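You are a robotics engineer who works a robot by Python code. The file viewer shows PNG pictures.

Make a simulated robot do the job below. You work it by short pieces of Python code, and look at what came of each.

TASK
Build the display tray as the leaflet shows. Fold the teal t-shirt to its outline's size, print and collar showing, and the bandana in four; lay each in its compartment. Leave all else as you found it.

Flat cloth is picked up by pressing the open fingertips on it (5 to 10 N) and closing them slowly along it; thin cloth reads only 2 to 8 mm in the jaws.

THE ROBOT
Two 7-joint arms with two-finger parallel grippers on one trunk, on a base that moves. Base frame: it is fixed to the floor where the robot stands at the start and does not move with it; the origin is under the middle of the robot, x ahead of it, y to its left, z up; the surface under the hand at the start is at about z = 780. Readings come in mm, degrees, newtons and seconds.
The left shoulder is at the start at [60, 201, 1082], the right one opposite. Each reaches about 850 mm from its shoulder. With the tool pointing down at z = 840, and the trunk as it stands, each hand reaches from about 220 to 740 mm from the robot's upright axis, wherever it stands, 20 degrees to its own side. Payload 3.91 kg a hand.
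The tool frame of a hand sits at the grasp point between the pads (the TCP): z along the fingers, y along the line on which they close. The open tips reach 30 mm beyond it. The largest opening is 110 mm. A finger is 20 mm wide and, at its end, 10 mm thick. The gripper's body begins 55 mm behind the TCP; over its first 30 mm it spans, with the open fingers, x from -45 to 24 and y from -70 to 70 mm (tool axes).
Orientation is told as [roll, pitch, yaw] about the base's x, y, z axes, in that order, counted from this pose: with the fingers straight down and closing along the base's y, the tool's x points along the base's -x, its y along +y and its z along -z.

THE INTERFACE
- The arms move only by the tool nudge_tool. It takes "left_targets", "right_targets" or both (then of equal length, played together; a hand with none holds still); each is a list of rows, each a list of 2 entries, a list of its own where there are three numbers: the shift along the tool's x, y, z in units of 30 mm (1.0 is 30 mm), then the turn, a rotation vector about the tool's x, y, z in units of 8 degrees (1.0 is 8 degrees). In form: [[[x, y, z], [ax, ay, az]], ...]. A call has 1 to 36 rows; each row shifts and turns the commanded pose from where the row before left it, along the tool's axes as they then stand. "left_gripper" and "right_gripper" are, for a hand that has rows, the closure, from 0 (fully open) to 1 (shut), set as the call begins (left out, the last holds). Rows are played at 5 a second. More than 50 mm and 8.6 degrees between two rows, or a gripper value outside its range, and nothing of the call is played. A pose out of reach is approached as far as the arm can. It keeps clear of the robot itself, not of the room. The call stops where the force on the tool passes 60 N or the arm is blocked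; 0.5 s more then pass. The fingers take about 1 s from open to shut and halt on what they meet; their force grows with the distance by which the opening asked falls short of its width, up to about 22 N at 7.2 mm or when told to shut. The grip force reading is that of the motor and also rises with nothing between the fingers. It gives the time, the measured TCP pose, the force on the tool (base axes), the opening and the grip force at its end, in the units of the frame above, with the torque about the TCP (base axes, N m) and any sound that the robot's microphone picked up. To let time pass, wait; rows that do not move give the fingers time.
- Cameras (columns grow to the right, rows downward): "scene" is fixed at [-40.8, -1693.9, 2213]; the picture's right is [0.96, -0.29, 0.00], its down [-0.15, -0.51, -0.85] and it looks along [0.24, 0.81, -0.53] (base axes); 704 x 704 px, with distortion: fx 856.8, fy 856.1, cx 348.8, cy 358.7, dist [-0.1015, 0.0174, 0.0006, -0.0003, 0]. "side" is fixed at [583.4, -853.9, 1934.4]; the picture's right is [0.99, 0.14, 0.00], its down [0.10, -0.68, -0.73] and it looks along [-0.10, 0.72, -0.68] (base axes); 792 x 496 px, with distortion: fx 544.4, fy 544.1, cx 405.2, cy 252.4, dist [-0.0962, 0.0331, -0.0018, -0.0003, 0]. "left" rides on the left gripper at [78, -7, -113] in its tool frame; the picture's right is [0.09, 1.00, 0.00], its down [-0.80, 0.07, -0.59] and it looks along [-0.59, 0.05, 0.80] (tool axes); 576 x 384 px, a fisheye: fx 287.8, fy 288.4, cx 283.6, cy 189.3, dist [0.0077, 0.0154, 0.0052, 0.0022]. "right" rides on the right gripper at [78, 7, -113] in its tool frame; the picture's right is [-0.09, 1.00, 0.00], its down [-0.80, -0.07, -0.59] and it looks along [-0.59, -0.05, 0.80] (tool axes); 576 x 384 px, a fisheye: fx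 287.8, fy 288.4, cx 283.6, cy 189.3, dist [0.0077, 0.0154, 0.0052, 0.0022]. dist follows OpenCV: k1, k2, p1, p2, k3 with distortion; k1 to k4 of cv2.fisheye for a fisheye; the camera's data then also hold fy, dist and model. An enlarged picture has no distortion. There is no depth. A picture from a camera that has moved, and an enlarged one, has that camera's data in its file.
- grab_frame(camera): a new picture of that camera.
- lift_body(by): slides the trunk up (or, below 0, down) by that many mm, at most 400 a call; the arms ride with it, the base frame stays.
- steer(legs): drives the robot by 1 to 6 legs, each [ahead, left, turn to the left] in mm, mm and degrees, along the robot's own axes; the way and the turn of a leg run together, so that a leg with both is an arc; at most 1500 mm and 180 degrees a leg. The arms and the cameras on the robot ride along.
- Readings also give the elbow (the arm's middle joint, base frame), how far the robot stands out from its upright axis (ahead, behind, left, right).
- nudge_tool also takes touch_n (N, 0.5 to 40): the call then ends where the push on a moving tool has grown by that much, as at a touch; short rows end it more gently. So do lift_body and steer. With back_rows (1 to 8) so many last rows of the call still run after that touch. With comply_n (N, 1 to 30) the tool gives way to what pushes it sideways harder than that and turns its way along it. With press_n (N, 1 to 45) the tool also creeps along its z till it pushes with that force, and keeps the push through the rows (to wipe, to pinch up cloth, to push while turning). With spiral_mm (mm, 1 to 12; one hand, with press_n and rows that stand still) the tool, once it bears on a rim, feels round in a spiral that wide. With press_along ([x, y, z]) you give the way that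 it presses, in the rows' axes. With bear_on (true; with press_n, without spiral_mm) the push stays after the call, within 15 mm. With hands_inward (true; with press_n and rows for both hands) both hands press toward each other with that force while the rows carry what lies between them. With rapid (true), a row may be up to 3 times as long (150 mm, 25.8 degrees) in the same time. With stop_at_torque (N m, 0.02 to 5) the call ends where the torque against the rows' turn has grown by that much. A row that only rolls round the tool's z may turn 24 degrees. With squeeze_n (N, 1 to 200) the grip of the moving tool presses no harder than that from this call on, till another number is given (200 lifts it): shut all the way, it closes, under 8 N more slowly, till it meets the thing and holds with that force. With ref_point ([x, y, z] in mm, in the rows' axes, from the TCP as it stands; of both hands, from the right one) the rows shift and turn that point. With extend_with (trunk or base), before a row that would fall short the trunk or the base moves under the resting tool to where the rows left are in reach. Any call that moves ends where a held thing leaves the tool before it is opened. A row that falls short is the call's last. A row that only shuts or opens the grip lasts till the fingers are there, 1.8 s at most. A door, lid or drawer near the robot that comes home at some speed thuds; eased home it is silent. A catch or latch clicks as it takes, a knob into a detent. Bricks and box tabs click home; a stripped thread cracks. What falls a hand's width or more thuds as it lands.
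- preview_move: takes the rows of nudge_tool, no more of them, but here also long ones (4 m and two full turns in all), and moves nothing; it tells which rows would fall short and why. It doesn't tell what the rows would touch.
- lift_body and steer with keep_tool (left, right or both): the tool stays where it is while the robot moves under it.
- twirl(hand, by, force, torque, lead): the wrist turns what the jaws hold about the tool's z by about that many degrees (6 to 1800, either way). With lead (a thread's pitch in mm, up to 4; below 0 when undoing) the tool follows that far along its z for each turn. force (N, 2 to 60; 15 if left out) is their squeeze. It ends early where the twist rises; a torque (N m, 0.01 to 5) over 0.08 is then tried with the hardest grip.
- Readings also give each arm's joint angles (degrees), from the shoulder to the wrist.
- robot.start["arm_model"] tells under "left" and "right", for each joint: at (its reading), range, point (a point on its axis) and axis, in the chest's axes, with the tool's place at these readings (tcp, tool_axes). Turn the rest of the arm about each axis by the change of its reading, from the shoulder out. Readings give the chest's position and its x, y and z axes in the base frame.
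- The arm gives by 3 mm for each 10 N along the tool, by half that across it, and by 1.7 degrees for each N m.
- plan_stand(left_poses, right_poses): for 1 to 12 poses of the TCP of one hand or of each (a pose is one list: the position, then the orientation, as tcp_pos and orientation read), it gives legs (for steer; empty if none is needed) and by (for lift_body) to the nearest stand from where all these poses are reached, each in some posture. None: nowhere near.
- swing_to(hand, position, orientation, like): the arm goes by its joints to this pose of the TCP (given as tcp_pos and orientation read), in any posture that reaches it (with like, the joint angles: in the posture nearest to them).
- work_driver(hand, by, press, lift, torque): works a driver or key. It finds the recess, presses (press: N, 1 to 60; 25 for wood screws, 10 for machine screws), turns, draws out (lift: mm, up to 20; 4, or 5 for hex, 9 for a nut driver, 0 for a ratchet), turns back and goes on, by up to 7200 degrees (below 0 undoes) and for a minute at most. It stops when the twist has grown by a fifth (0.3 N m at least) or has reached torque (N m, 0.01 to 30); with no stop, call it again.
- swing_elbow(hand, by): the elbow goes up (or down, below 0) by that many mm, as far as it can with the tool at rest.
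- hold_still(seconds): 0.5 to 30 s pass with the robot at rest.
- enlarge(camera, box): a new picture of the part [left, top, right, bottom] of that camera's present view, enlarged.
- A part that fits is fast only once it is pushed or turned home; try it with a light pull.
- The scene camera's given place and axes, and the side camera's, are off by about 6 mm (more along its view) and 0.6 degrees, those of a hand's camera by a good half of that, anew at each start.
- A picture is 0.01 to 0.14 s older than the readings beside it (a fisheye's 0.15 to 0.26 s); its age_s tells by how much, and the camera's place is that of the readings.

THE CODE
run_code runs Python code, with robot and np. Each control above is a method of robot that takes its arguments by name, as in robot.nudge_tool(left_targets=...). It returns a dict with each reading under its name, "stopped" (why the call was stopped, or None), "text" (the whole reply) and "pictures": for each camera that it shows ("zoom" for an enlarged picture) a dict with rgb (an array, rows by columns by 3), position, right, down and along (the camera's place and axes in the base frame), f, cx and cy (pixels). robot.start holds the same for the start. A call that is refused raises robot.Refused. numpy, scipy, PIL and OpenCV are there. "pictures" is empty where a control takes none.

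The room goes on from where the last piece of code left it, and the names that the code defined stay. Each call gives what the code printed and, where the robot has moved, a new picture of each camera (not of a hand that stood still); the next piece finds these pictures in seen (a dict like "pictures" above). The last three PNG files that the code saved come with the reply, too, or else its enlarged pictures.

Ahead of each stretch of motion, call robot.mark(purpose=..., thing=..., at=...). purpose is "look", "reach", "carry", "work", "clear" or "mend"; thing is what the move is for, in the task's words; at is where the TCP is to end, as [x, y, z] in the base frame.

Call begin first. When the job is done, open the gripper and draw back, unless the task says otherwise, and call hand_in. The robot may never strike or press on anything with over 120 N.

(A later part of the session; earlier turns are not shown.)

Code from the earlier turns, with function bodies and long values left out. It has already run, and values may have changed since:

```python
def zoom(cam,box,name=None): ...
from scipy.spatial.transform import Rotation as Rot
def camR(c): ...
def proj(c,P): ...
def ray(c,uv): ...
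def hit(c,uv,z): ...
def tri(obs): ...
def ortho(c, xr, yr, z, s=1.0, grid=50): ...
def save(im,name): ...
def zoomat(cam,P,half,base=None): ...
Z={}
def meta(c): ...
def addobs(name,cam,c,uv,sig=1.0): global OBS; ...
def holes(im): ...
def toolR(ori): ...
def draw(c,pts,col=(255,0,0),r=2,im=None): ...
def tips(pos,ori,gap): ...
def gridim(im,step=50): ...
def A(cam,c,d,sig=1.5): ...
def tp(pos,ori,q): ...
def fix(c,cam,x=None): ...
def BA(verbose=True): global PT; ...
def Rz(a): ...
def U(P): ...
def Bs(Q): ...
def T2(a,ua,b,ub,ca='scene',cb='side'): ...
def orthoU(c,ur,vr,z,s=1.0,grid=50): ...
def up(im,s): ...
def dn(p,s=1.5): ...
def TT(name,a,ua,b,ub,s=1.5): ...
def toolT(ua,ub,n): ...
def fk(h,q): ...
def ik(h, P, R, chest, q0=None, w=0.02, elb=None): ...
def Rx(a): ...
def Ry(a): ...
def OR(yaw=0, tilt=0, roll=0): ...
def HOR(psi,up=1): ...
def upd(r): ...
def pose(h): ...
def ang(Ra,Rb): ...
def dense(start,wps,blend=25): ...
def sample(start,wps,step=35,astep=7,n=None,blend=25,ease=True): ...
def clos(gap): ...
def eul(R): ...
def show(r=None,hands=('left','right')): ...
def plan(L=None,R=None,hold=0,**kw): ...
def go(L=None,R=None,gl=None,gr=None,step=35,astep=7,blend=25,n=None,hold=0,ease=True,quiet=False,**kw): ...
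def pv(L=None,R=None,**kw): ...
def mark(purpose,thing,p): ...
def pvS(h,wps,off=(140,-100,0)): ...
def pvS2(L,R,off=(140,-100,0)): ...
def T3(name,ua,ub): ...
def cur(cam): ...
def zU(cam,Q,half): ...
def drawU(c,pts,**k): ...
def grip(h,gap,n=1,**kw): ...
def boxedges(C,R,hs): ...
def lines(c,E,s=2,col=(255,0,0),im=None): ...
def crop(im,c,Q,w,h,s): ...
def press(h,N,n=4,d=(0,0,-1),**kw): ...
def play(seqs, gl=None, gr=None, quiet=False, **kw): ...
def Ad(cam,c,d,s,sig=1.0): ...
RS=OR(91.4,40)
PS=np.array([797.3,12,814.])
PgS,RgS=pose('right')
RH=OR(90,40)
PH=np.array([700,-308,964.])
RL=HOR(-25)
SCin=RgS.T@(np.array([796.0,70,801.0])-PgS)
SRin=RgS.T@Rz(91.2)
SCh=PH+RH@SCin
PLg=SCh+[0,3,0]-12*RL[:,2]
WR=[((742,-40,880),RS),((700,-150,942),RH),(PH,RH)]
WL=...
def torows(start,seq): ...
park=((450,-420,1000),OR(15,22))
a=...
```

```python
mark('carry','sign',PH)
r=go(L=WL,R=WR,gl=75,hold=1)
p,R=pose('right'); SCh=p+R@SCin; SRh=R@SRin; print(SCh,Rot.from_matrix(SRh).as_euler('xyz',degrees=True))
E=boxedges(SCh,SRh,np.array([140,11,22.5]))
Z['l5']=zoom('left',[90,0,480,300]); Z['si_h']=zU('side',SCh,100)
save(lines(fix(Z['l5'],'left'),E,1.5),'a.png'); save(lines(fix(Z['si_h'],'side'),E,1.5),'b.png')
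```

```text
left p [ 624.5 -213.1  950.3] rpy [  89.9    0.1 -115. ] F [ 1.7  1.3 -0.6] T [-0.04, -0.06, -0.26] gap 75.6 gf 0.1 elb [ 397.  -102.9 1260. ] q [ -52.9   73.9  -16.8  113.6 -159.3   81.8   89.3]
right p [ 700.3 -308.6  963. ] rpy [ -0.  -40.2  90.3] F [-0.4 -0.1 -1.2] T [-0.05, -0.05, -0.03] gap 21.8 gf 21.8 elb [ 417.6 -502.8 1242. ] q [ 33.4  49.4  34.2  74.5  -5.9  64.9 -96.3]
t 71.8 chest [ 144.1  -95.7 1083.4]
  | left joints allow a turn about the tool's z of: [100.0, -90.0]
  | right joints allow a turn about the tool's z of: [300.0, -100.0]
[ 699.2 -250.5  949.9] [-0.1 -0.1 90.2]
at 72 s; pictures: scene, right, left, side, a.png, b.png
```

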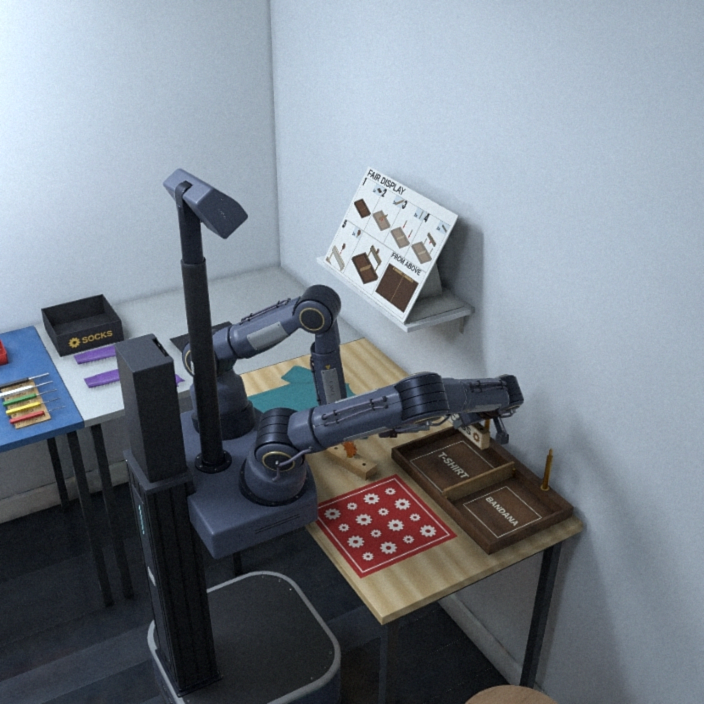

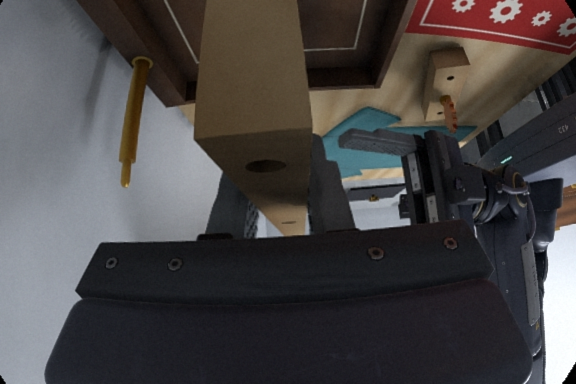

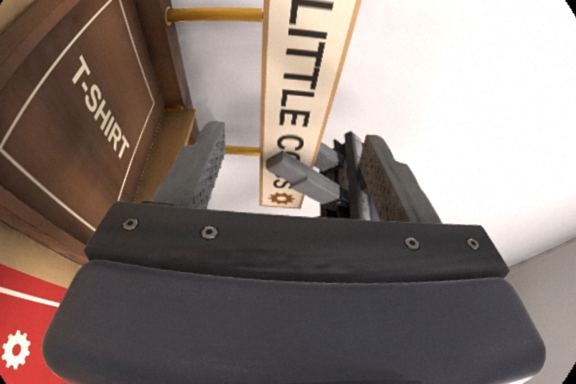

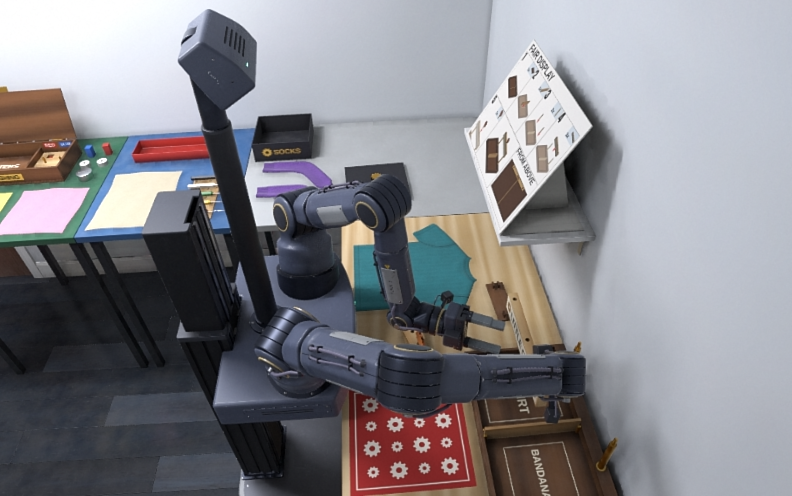

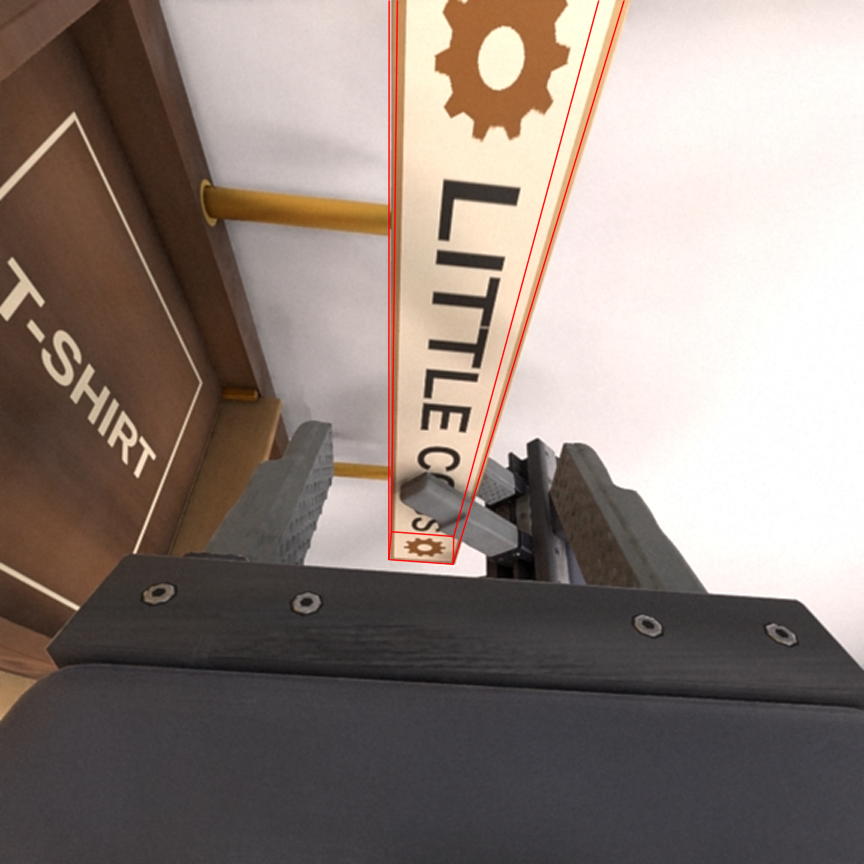

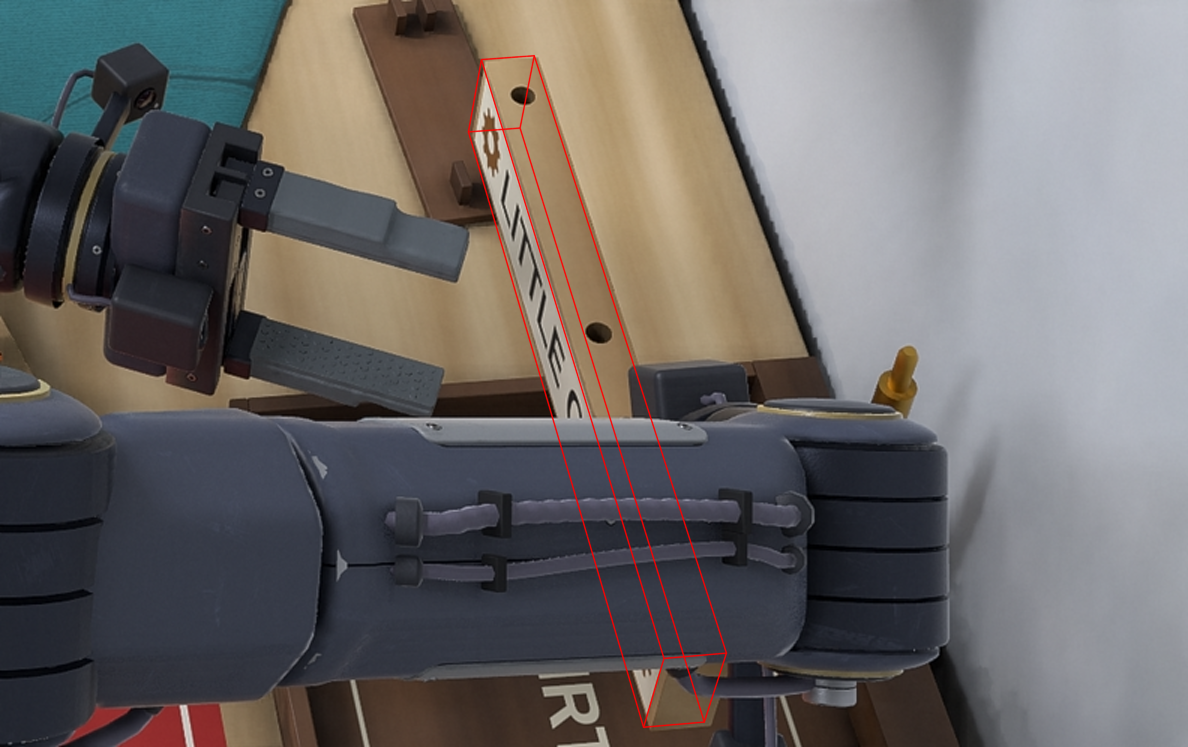

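```python
PLg=SCh+[0,3,0.2]-12*RL[:,2]
mark('reach','sign',PLg)
r=go(L=[(PLg,RL)],step=22)
r=grip('left',0,n=1); show(None,['right'])
```

```text
left p [ 688.8 -242.1  949.7] rpy [  89.9    0.1 -115. ] F [ 1.8  1.3 -0.6] T [-0.04, -0.06, -0.26] gap 75.6 gf 0.0 elb [ 413.2  -99.5 1246. ] q [ -50.    76.1  -18.8   99.8 -161.7   70.8   87.6]
t 73.3 chest [ 144.3  -95.7 1082.9]
  | left joints allow a turn about the tool's z of: [110.0, -90.0]
left p [ 688.6 -242.2  950.2] rpy [  90.4   -0.  -114.8] F [3.9 1.7 1.8] T [-0.08, -0.08, -0.17] gap 45.9 gf 22.0 elb [ 413.  -100.5 1245. ] q [ -50.    76.3  -18.7   99.7 -161.4   71.4   87.6]
t 74.5 chest [ 144.3  -95.7 1082.9]
  | left_mean force: [2.03, 1.97, 0.67]
  | right_mean force: [-0.71, -0.67, -2.45]
  | left joints allow a turn about the tool's z of: [110.0, -90.0]
right p [ 700.3 -308.4  962.1] rpy [  0.  -40.   90.4] F [-2.  -0.9 -3.6] T [-0.21, -0.04, 0.06] gap 21.8 gf 22.3 elb [ 417.8 -501.9 1242. ] q [ 33.2  49.4  34.1  74.4  -6.1  64.9 -96.2]
t 74.5 chest [ 144.3  -95.7 1082.9]
at 75 s; pictures: scene, left, side
```

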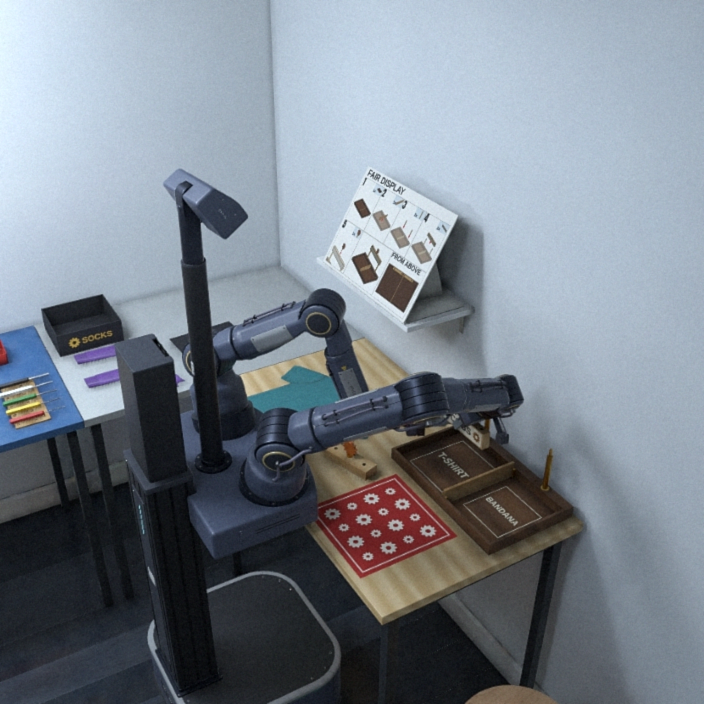

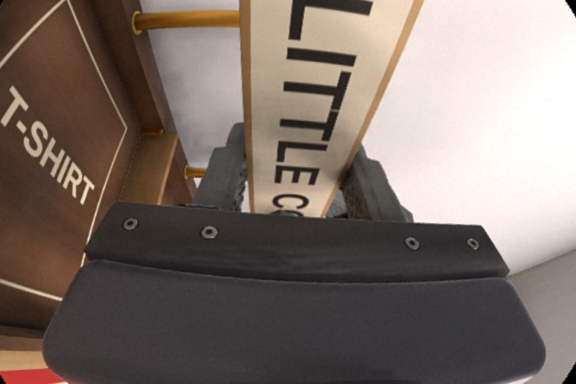

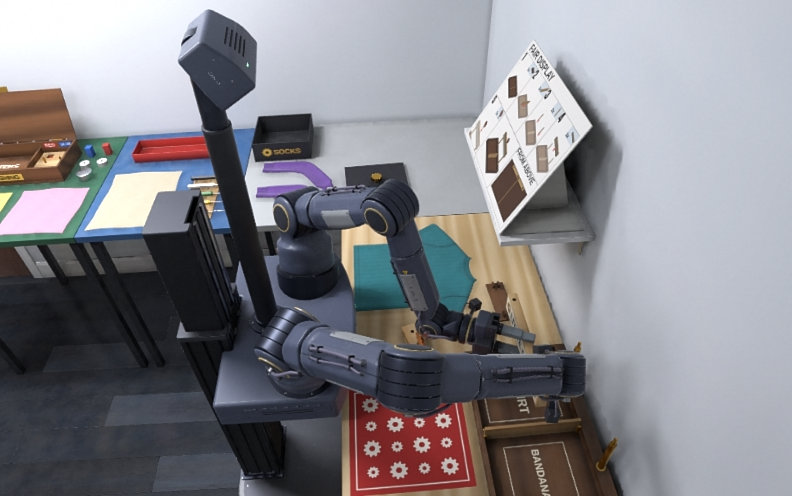

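```python
p,R=pose('right')
park=(np.array([470,-390,990.]),OR(17,22))
seq=[(p,R)]*3+sample((p,R),[(p-80*R[:,2],R),((620,-410,1030),OR(65,33)),park],blend=20)
print(robot.preview_move(right_targets=torows((p,R),seq))['text'])
mark('clear','sign',park[0])
r=play({'right':seq},gr=64); show(None,['left'])
Z['si_h']=zU('side',SCh,100); Z['sc_h']=zU('scene',SCh,60)
Z['si_posts']=zU('side',(832,-364,920),100); Z['sc_posts']=zU('scene',(832,-364,900),58)
E=boxedges(SCh,SRh,np.array([140,11,23]))
save(lines(fix(Z['si_h'],'side'),E,1.5),'a.png'); save(up(Z['si_posts']['rgb'],2),'b.png'); save(up(Z['sc_posts']['rgb'],1.5),'c.png')
```

```text
every row is in reach
right p [ 469.1 -388.5  990.2] rpy [  0.4 -22.1  16.5] F [ 0.1 -0.1  0.3] T [0.02, 0.01, 0.02] gap 64.1 gf 0.0 elb [ 180.7 -386.6 1408. ] q [ 50.1  -5.7  27.1 136.2  -1.9  24.4 -41. ]
t 79.1 chest [ 143.2  -95.4 1082.9]
  | right joints allow a turn about the tool's z of: [280.0, -140.0]
left p [ 688.1 -242.5  949.5] rpy [  90.2    0.1 -115. ] F [ 1.9  1.2 -0.9] T [-0.04, -0.09, -0.25] gap 45.9 gf 21.8 elb [ 413.  -100.5 1244. ] q [ -49.9   76.4  -18.8   99.5 -161.6   71.2   87.5]
t 79.1 chest [ 143.2  -95.4 1082.9]
at 79 s; pictures: scene, right, side, a.png, b.png, c.png
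```

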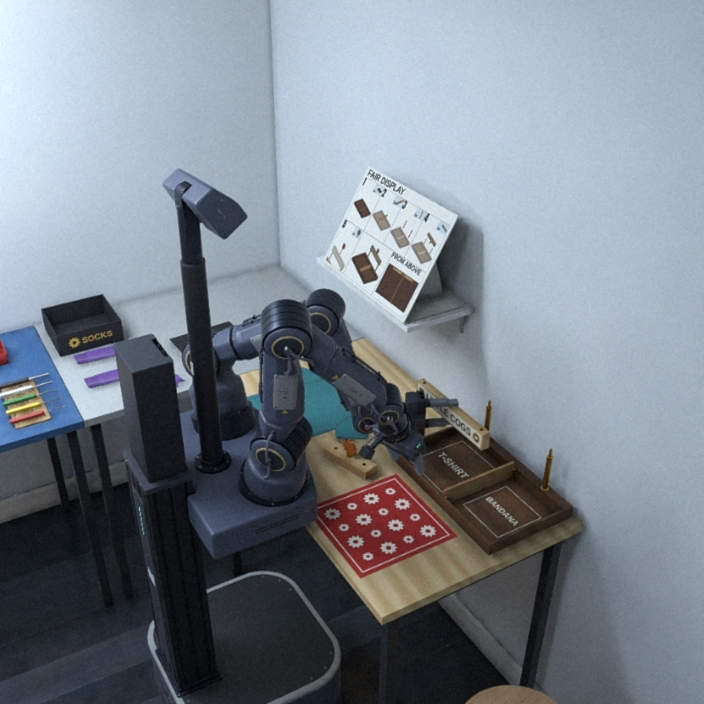

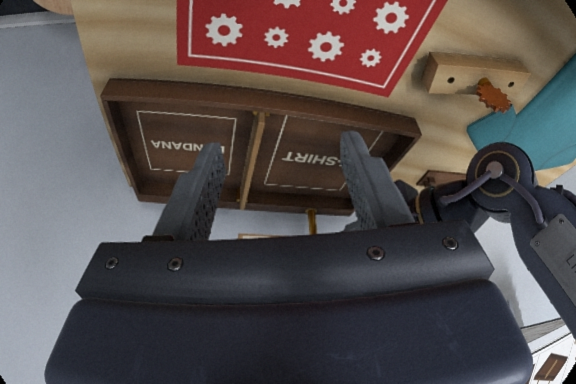

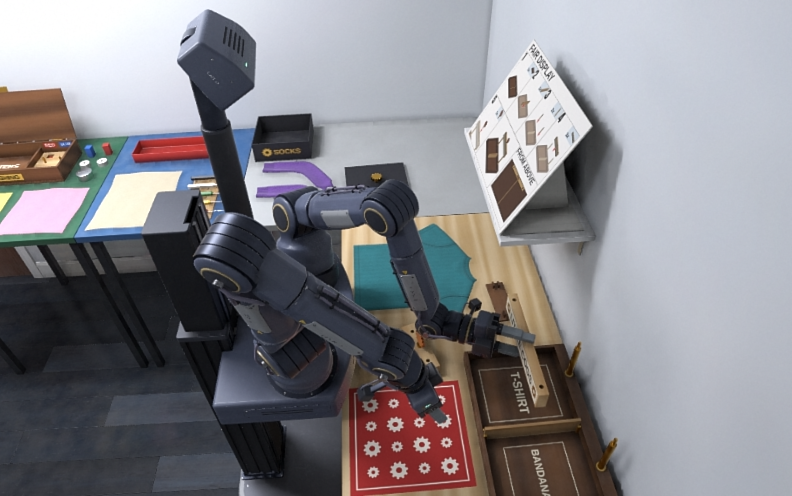

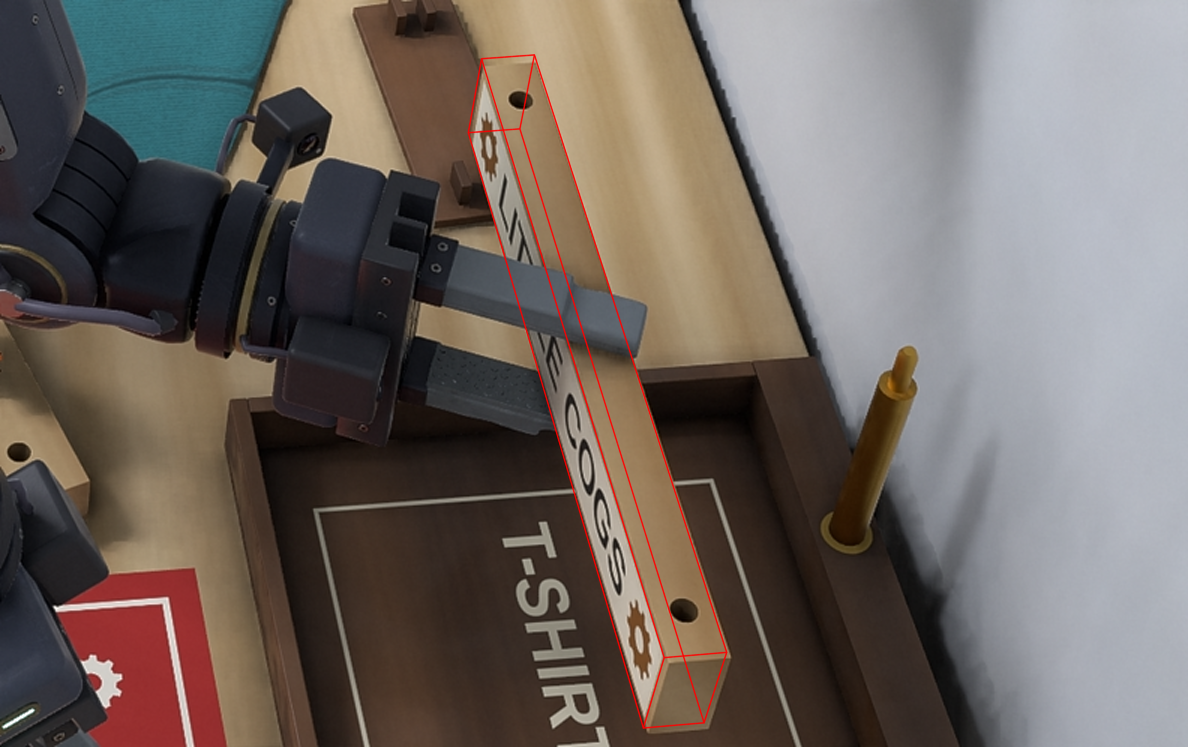

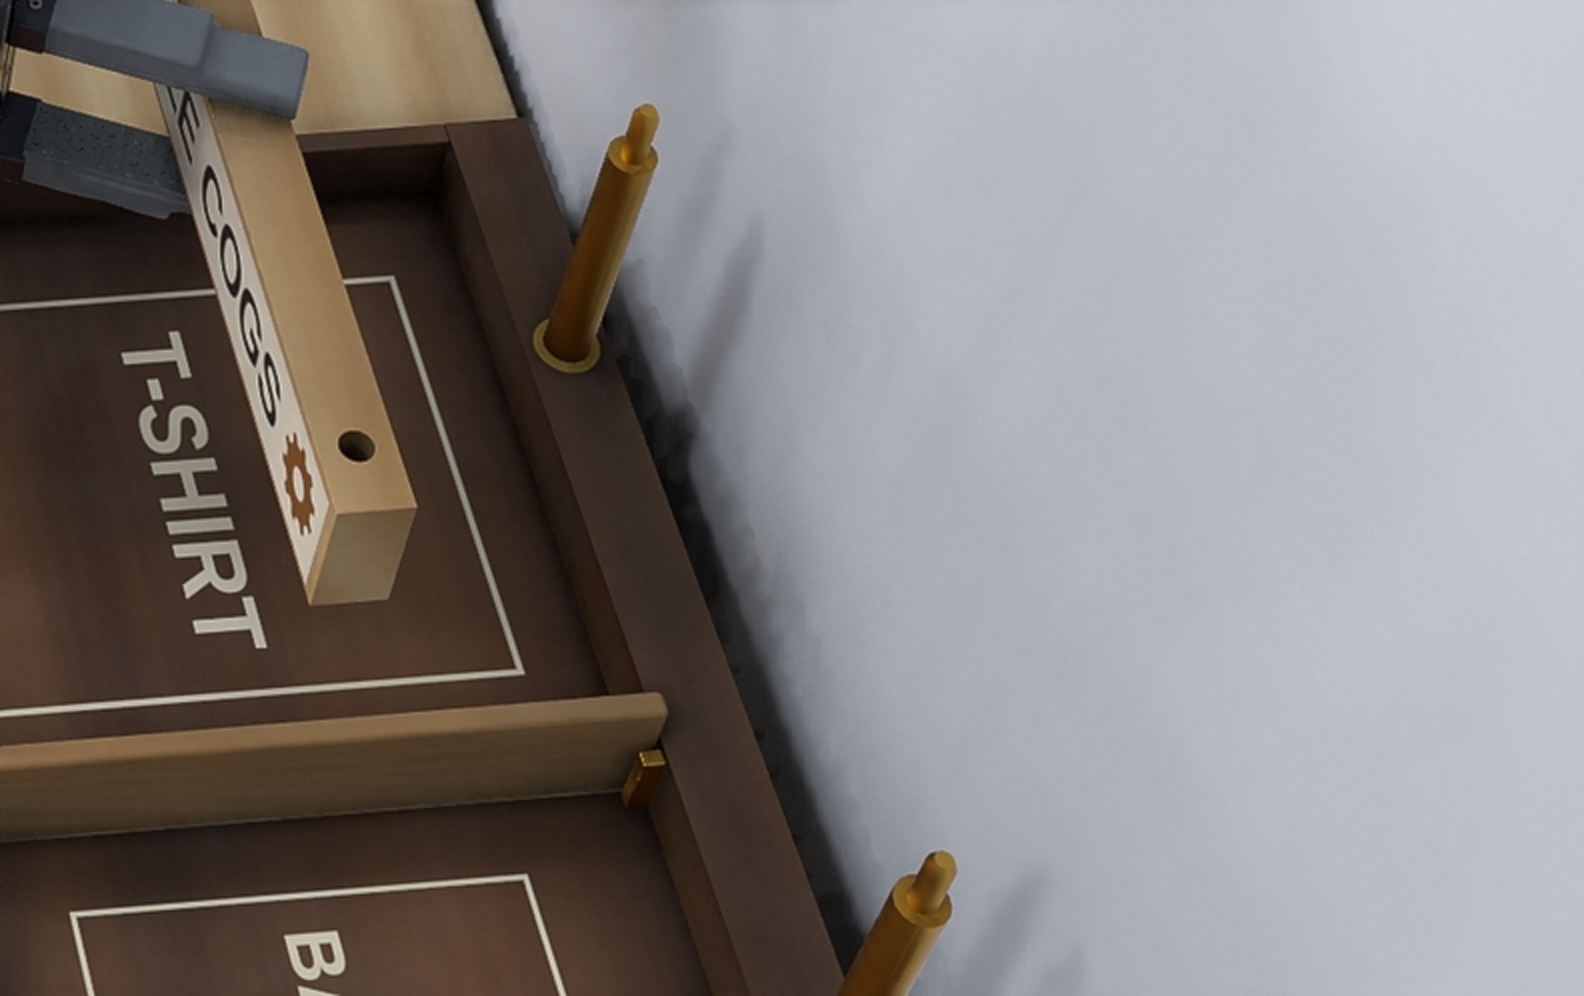

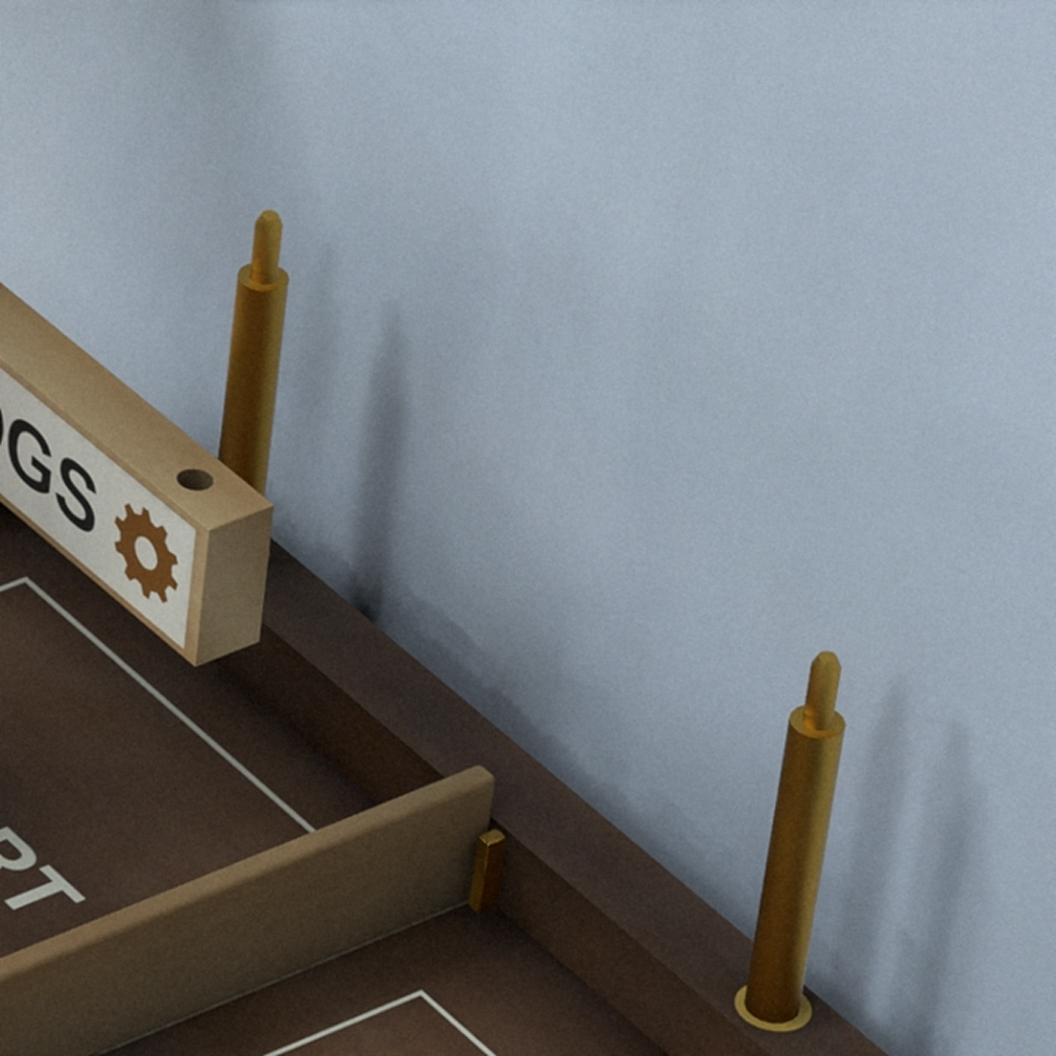

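```python
a,b=Z['sc_posts'],Z['si_posts']
tipL=T3('tip L',(268,215),(646,111)); tipR=T3('tip R',(826,656),(942,860))
T3('sh L',(263,277),(633,155)); T3('sh R',(817,721),(923,901)); hr_=T3('hole R',(195,479),(356,446))
T3('corner ft',(208,531),(337,513)); T3('corner bt',(273,506),(417,506)); T3('corner fb',(195,666),(310,605))
c=fix(Z['si_h'],'side'); print('hole L',U(hit(c,dn((520,100)),hr_[2])),'hole R',U(hit(c,dn((684,610)),hr_[2])))
save(up(Z['sc_h']['rgb'],1.5),'a.png')
```

```text
tip L [ 831.1 -243.9  935.2] [0.1 0.1]
tip R [ 830.5 -484.7  935.8] [0.1 0.1]
sh L [ 832.3 -243.3  912.2] [0.1 0.1]
sh R [ 831.7 -484.3  912.8] [0. 0.]
hole R [ 701.3 -371.9  970.6] [0.2 0.2]
corner ft [ 691.1 -390.8  969.3] [0.1 0.1]
corner bt [ 713.  -390.8  969.4] [0.2 0.2]
corner fb [ 690.8 -391.7  924.4] [0.1 0.1]
hole L [ 699.  -132.2  970.6] hole R [ 701.4 -371.6  970.6]
at 79 s; pictures: a.png
```

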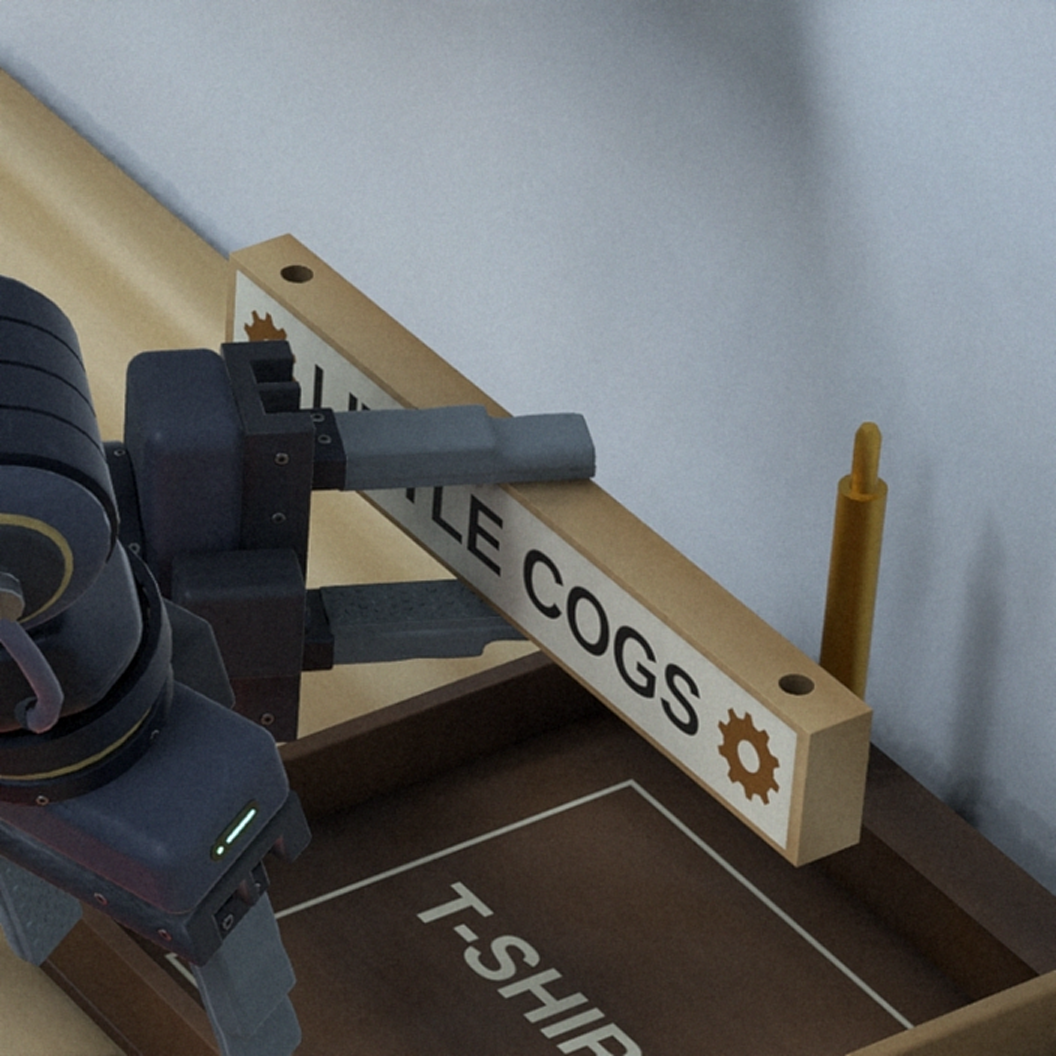

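```python
a,b=Z['sc_h'],Z['si_h']
hL=TT('hole L',a,(297,273),b,(520,100)); hR=TT('hole R',a,(796,684),b,(684,610))
p,R=pose('left')
mid=(hL+hR)/2; yaw=np.degrees(np.arctan2(*(hL-hR)[[1,0]])); print(mid,yaw)
Rt=Rz(89.87-yaw)@R; Pt=np.array([831.1,-364.2,mid[2]+15.5])+Rz(89.87-yaw)@(p-mid); print(Pt)
W=[(p+[25,-25,30],R),(Pt+[-25,5,14],Rt),(Pt+[0,0,12],Rt),(Pt,Rt)]
pv(L=W)
mark('carry','sign',Pt-[0,0,28])
r=go(L=W,blend=12,step=25,hold=1)
Z['si_h']=zU('side',(831,-364,960),110); Z['sc_h']=zU('scene',(831,-364,960),62)
save(up(Z['sc_h']['rgb'],1.5),'a.png'); save(up(Z['si_h']['rgb'],2),'b.png')
```

```text
hole L [ 699.3 -131.7  969.9] [0.1 0.1]
hole R [ 701.5 -371.4  970.3] [0. 0.]
[ 700.4 -251.6  970.1] 90.52941597168488
[ 818.9 -355.   965. ]
7 rows: every row is in reach
left p [ 819.1 -355.   964.9] rpy [  90.1    0.2 -115.5] F [ 2.1  1.2 -1.8] T [-0.02, -0.05, -0.26] gap 45.9 gf 22.1 elb [ 442.4 -115.5 1163. ] q [ -44.7   90.4  -19.    52.9 -154.7   41.    74.7]
t 81.8 chest [ 143.6  -95.6 1082.9]
  | left joints allow a turn about the tool's z of: [310.0, -110.0]
at 82 s; pictures: scene, left, side, a.png, b.png
```

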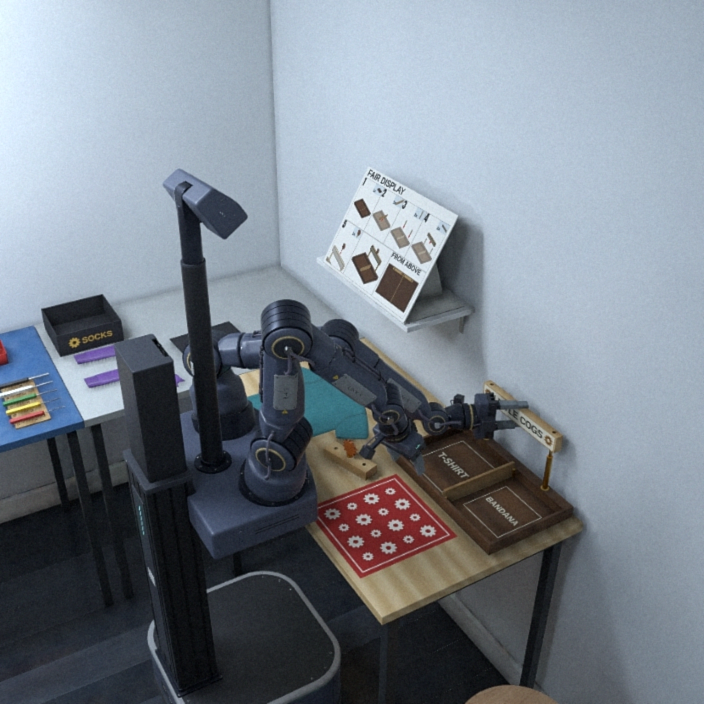

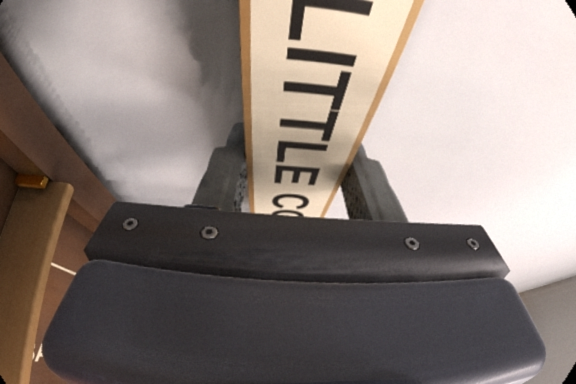

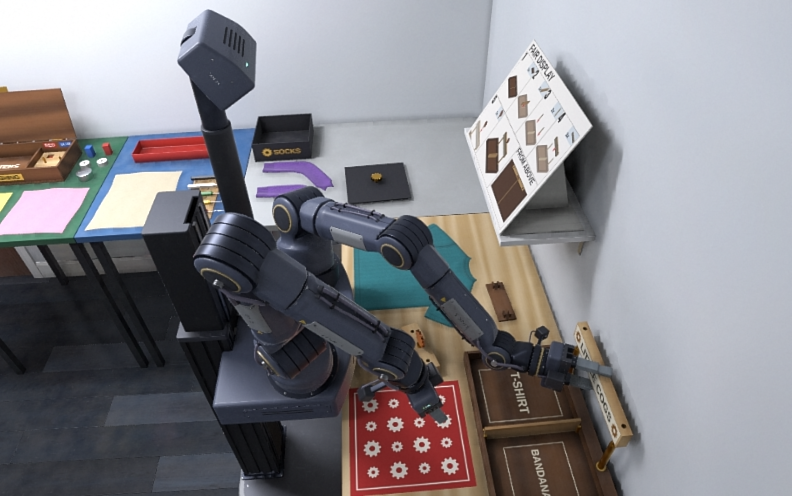

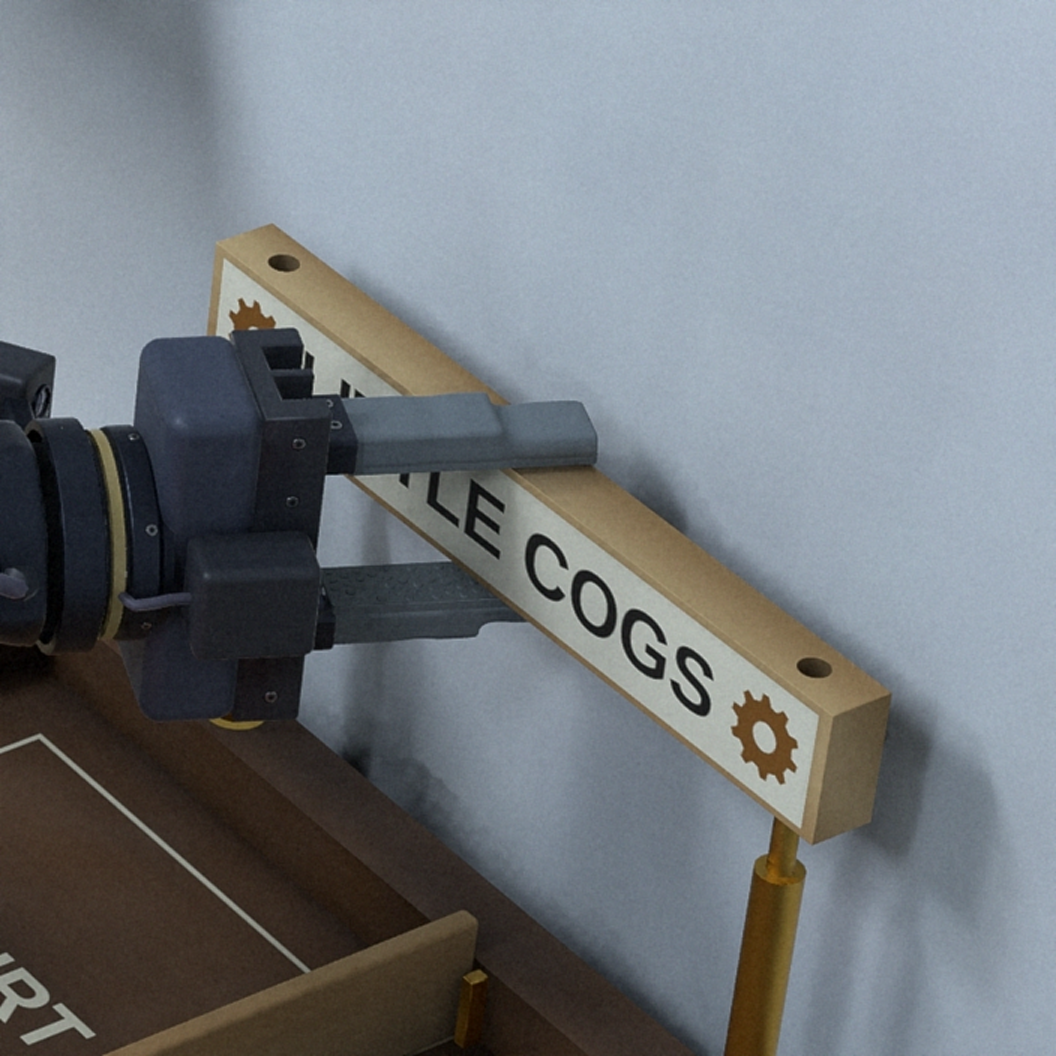

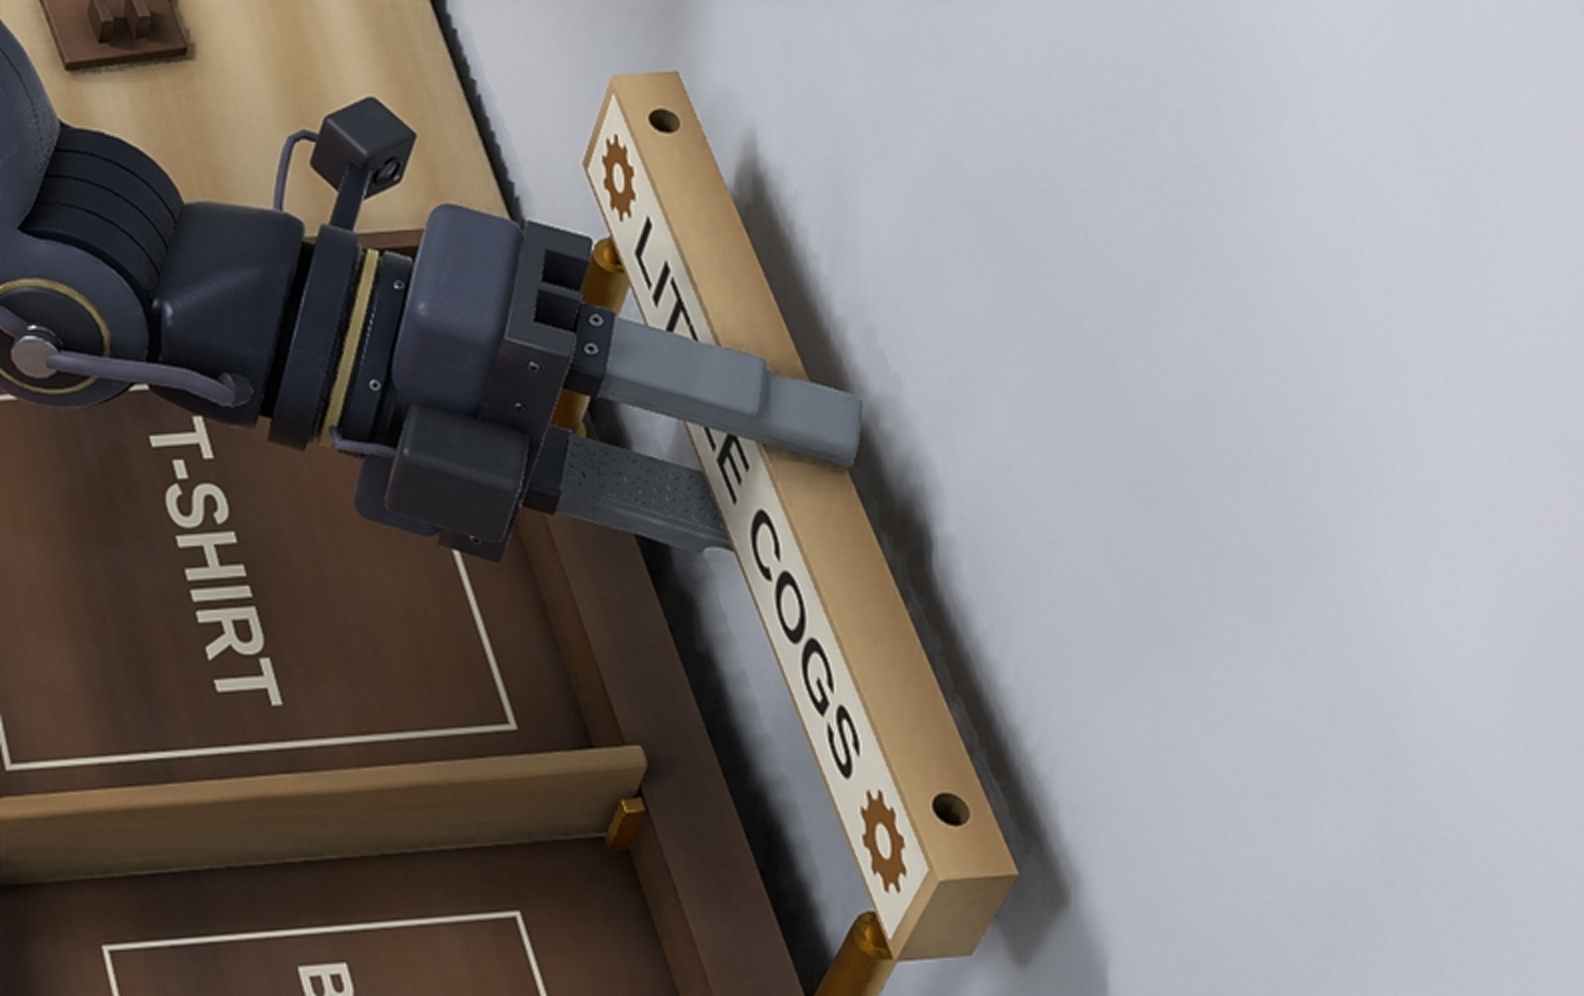

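```python
a,b=Z['sc_h'],Z['si_h']
hL=T3('hole L',(284,263),(664,120)); hR=T3('hole R',(814,667),(950,809))
T3('ft',(833,718),(938,879)); T3('fb',(813,844),(895,960)); T3('bt',(892,694),(1018,874)); T3('bb',(872,820),(975,955))
print(tipL,tipR)
```

```text
hole L [ 832.5 -243.5  984.4] [0.3 0.3]
hole R [ 831.6 -484.8  986. ] [0.2 0.2]
ft [ 821.6 -503.7  984.3] [0.5 0.5]
fb [ 821.2 -504.6  940. ] [0.3 0.3]
bt [ 843.3 -504.3  984.8] [0.2 0.2]
bb [ 843.9 -504.7  939.7] [0. 0.]
[ 831.1 -243.9  935.2] [ 830.5 -484.7  935.8]
at 82 s; pictures: none, as the robot has not moved
```

```python
p,R=pose('left')
r=go(L=[(p+[-0.8,-0.1,-2],R),(p+[-0.8,-0.1,-33],R)],step=3.5,blend=0,ease=False,touch_n=9)
Z['si_h']=zU('side',(831,-364,930),110); Z['sc_h']=zU('scene',(831,-364,930),62)
save(up(Z['sc_h']['rgb'],1.5),'a.png')
```

```text
STOPPED: stopped in row 10 (left hand): the force on the tool changed by as much as was asked; the commanded pose now lies on the row's line, as far along as the tool got
left p [ 818.8 -355.3  939.1] rpy [  90.1    0.2 -115.4] F [1.8 1.5 0.4] T [0.02, -0.04, -0.26] gap 45.9 gf 22.4 elb [ 445.8 -118.3 1142. ] q [ -43.7   93.9  -18.8   50.4 -155.    42.2   75.1]
t 84.6 chest [ 143.4  -95.6 1082.8]
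  | left joints allow a turn about the tool's z of: [300.0, -110.0]
at 85 s; pictures: scene, left, side, a.png
```

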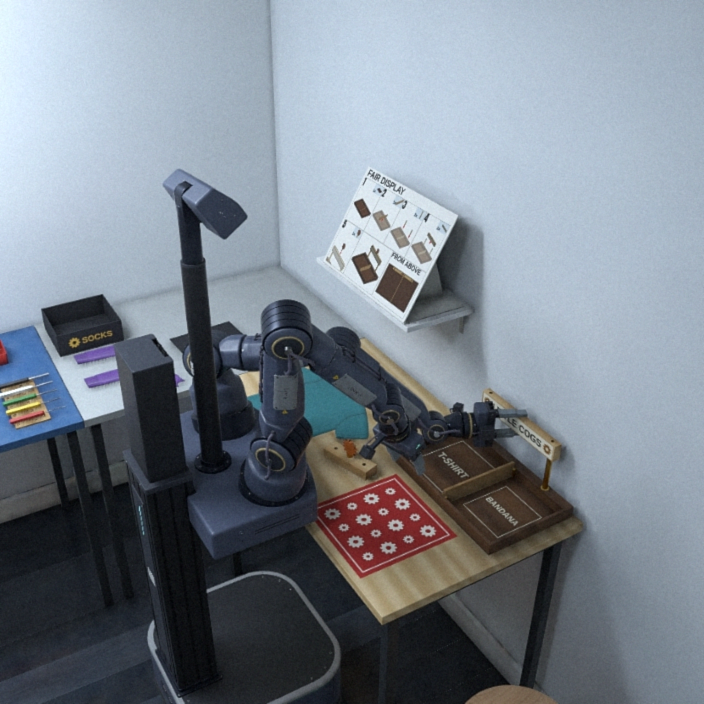

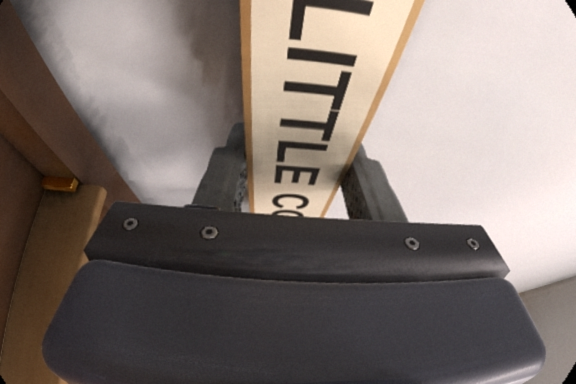

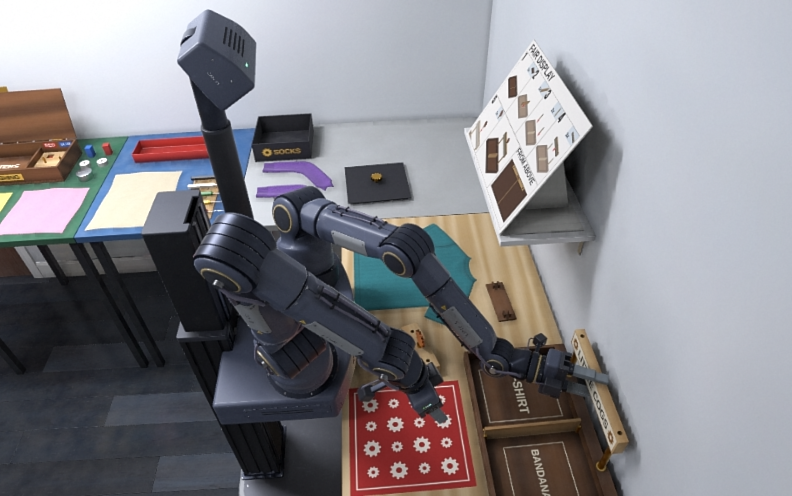

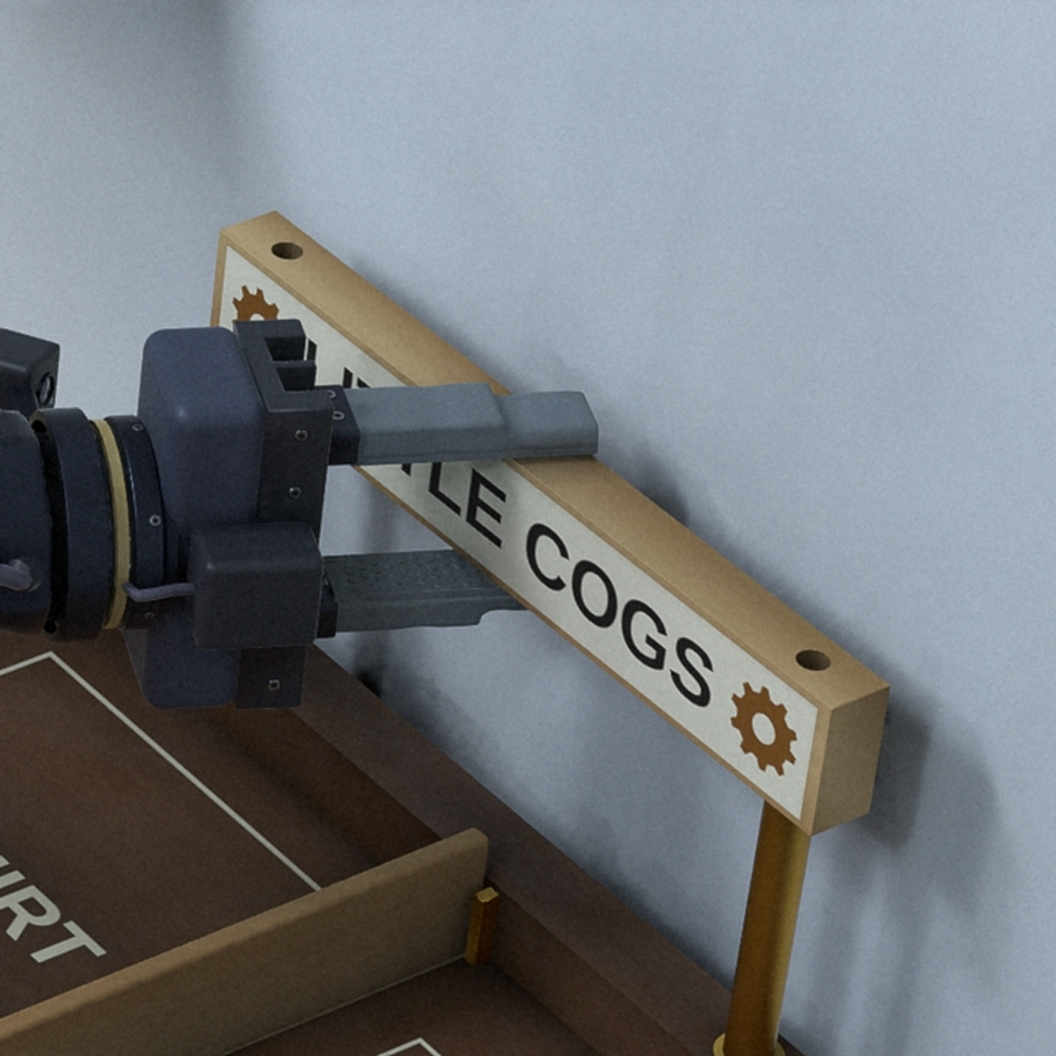

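```python
mark('work','sign',pose('left')[0])
r=press('left',16,4)
Z['si_h']=zU('side',(831,-364,930),110); Z['sc_h']=zU('scene',(831,-364,930),62)
E=boxedges(np.array([831.7,-364.1,912.5+22.7]),Rz(89.85),np.array([140,11,22.7]))
save(np.hstack([lines(fix(Z['sc_h'],'scene'),E,1.4)[100:900,100:900],lines(fix(Z['si_h'],'side'),E,1.7)[:800,400:1000]]),'a.png')
```

```text
left p [ 818.8 -355.7  939. ] rpy [  91.     0.4 -115.4] F [ 0.3  2.3 14.5] T [0.15, -0.11, -0.22] gap 45.9 gf 22.3 elb [ 446.8 -118.5 1137. ] q [ -43.5   94.6  -18.9   49.4 -155.1   42.8   74.9]
t 85.9 chest [ 142.   -95.1 1083. ]
  | left_mean force: [0.28, 2.23, 11.0]
  | right_mean force: [0.25, -0.14, 0.3]
  | left joints allow a turn about the tool's z of: [290.0, -100.0]
at 86 s; pictures: scene, side, a.png
```

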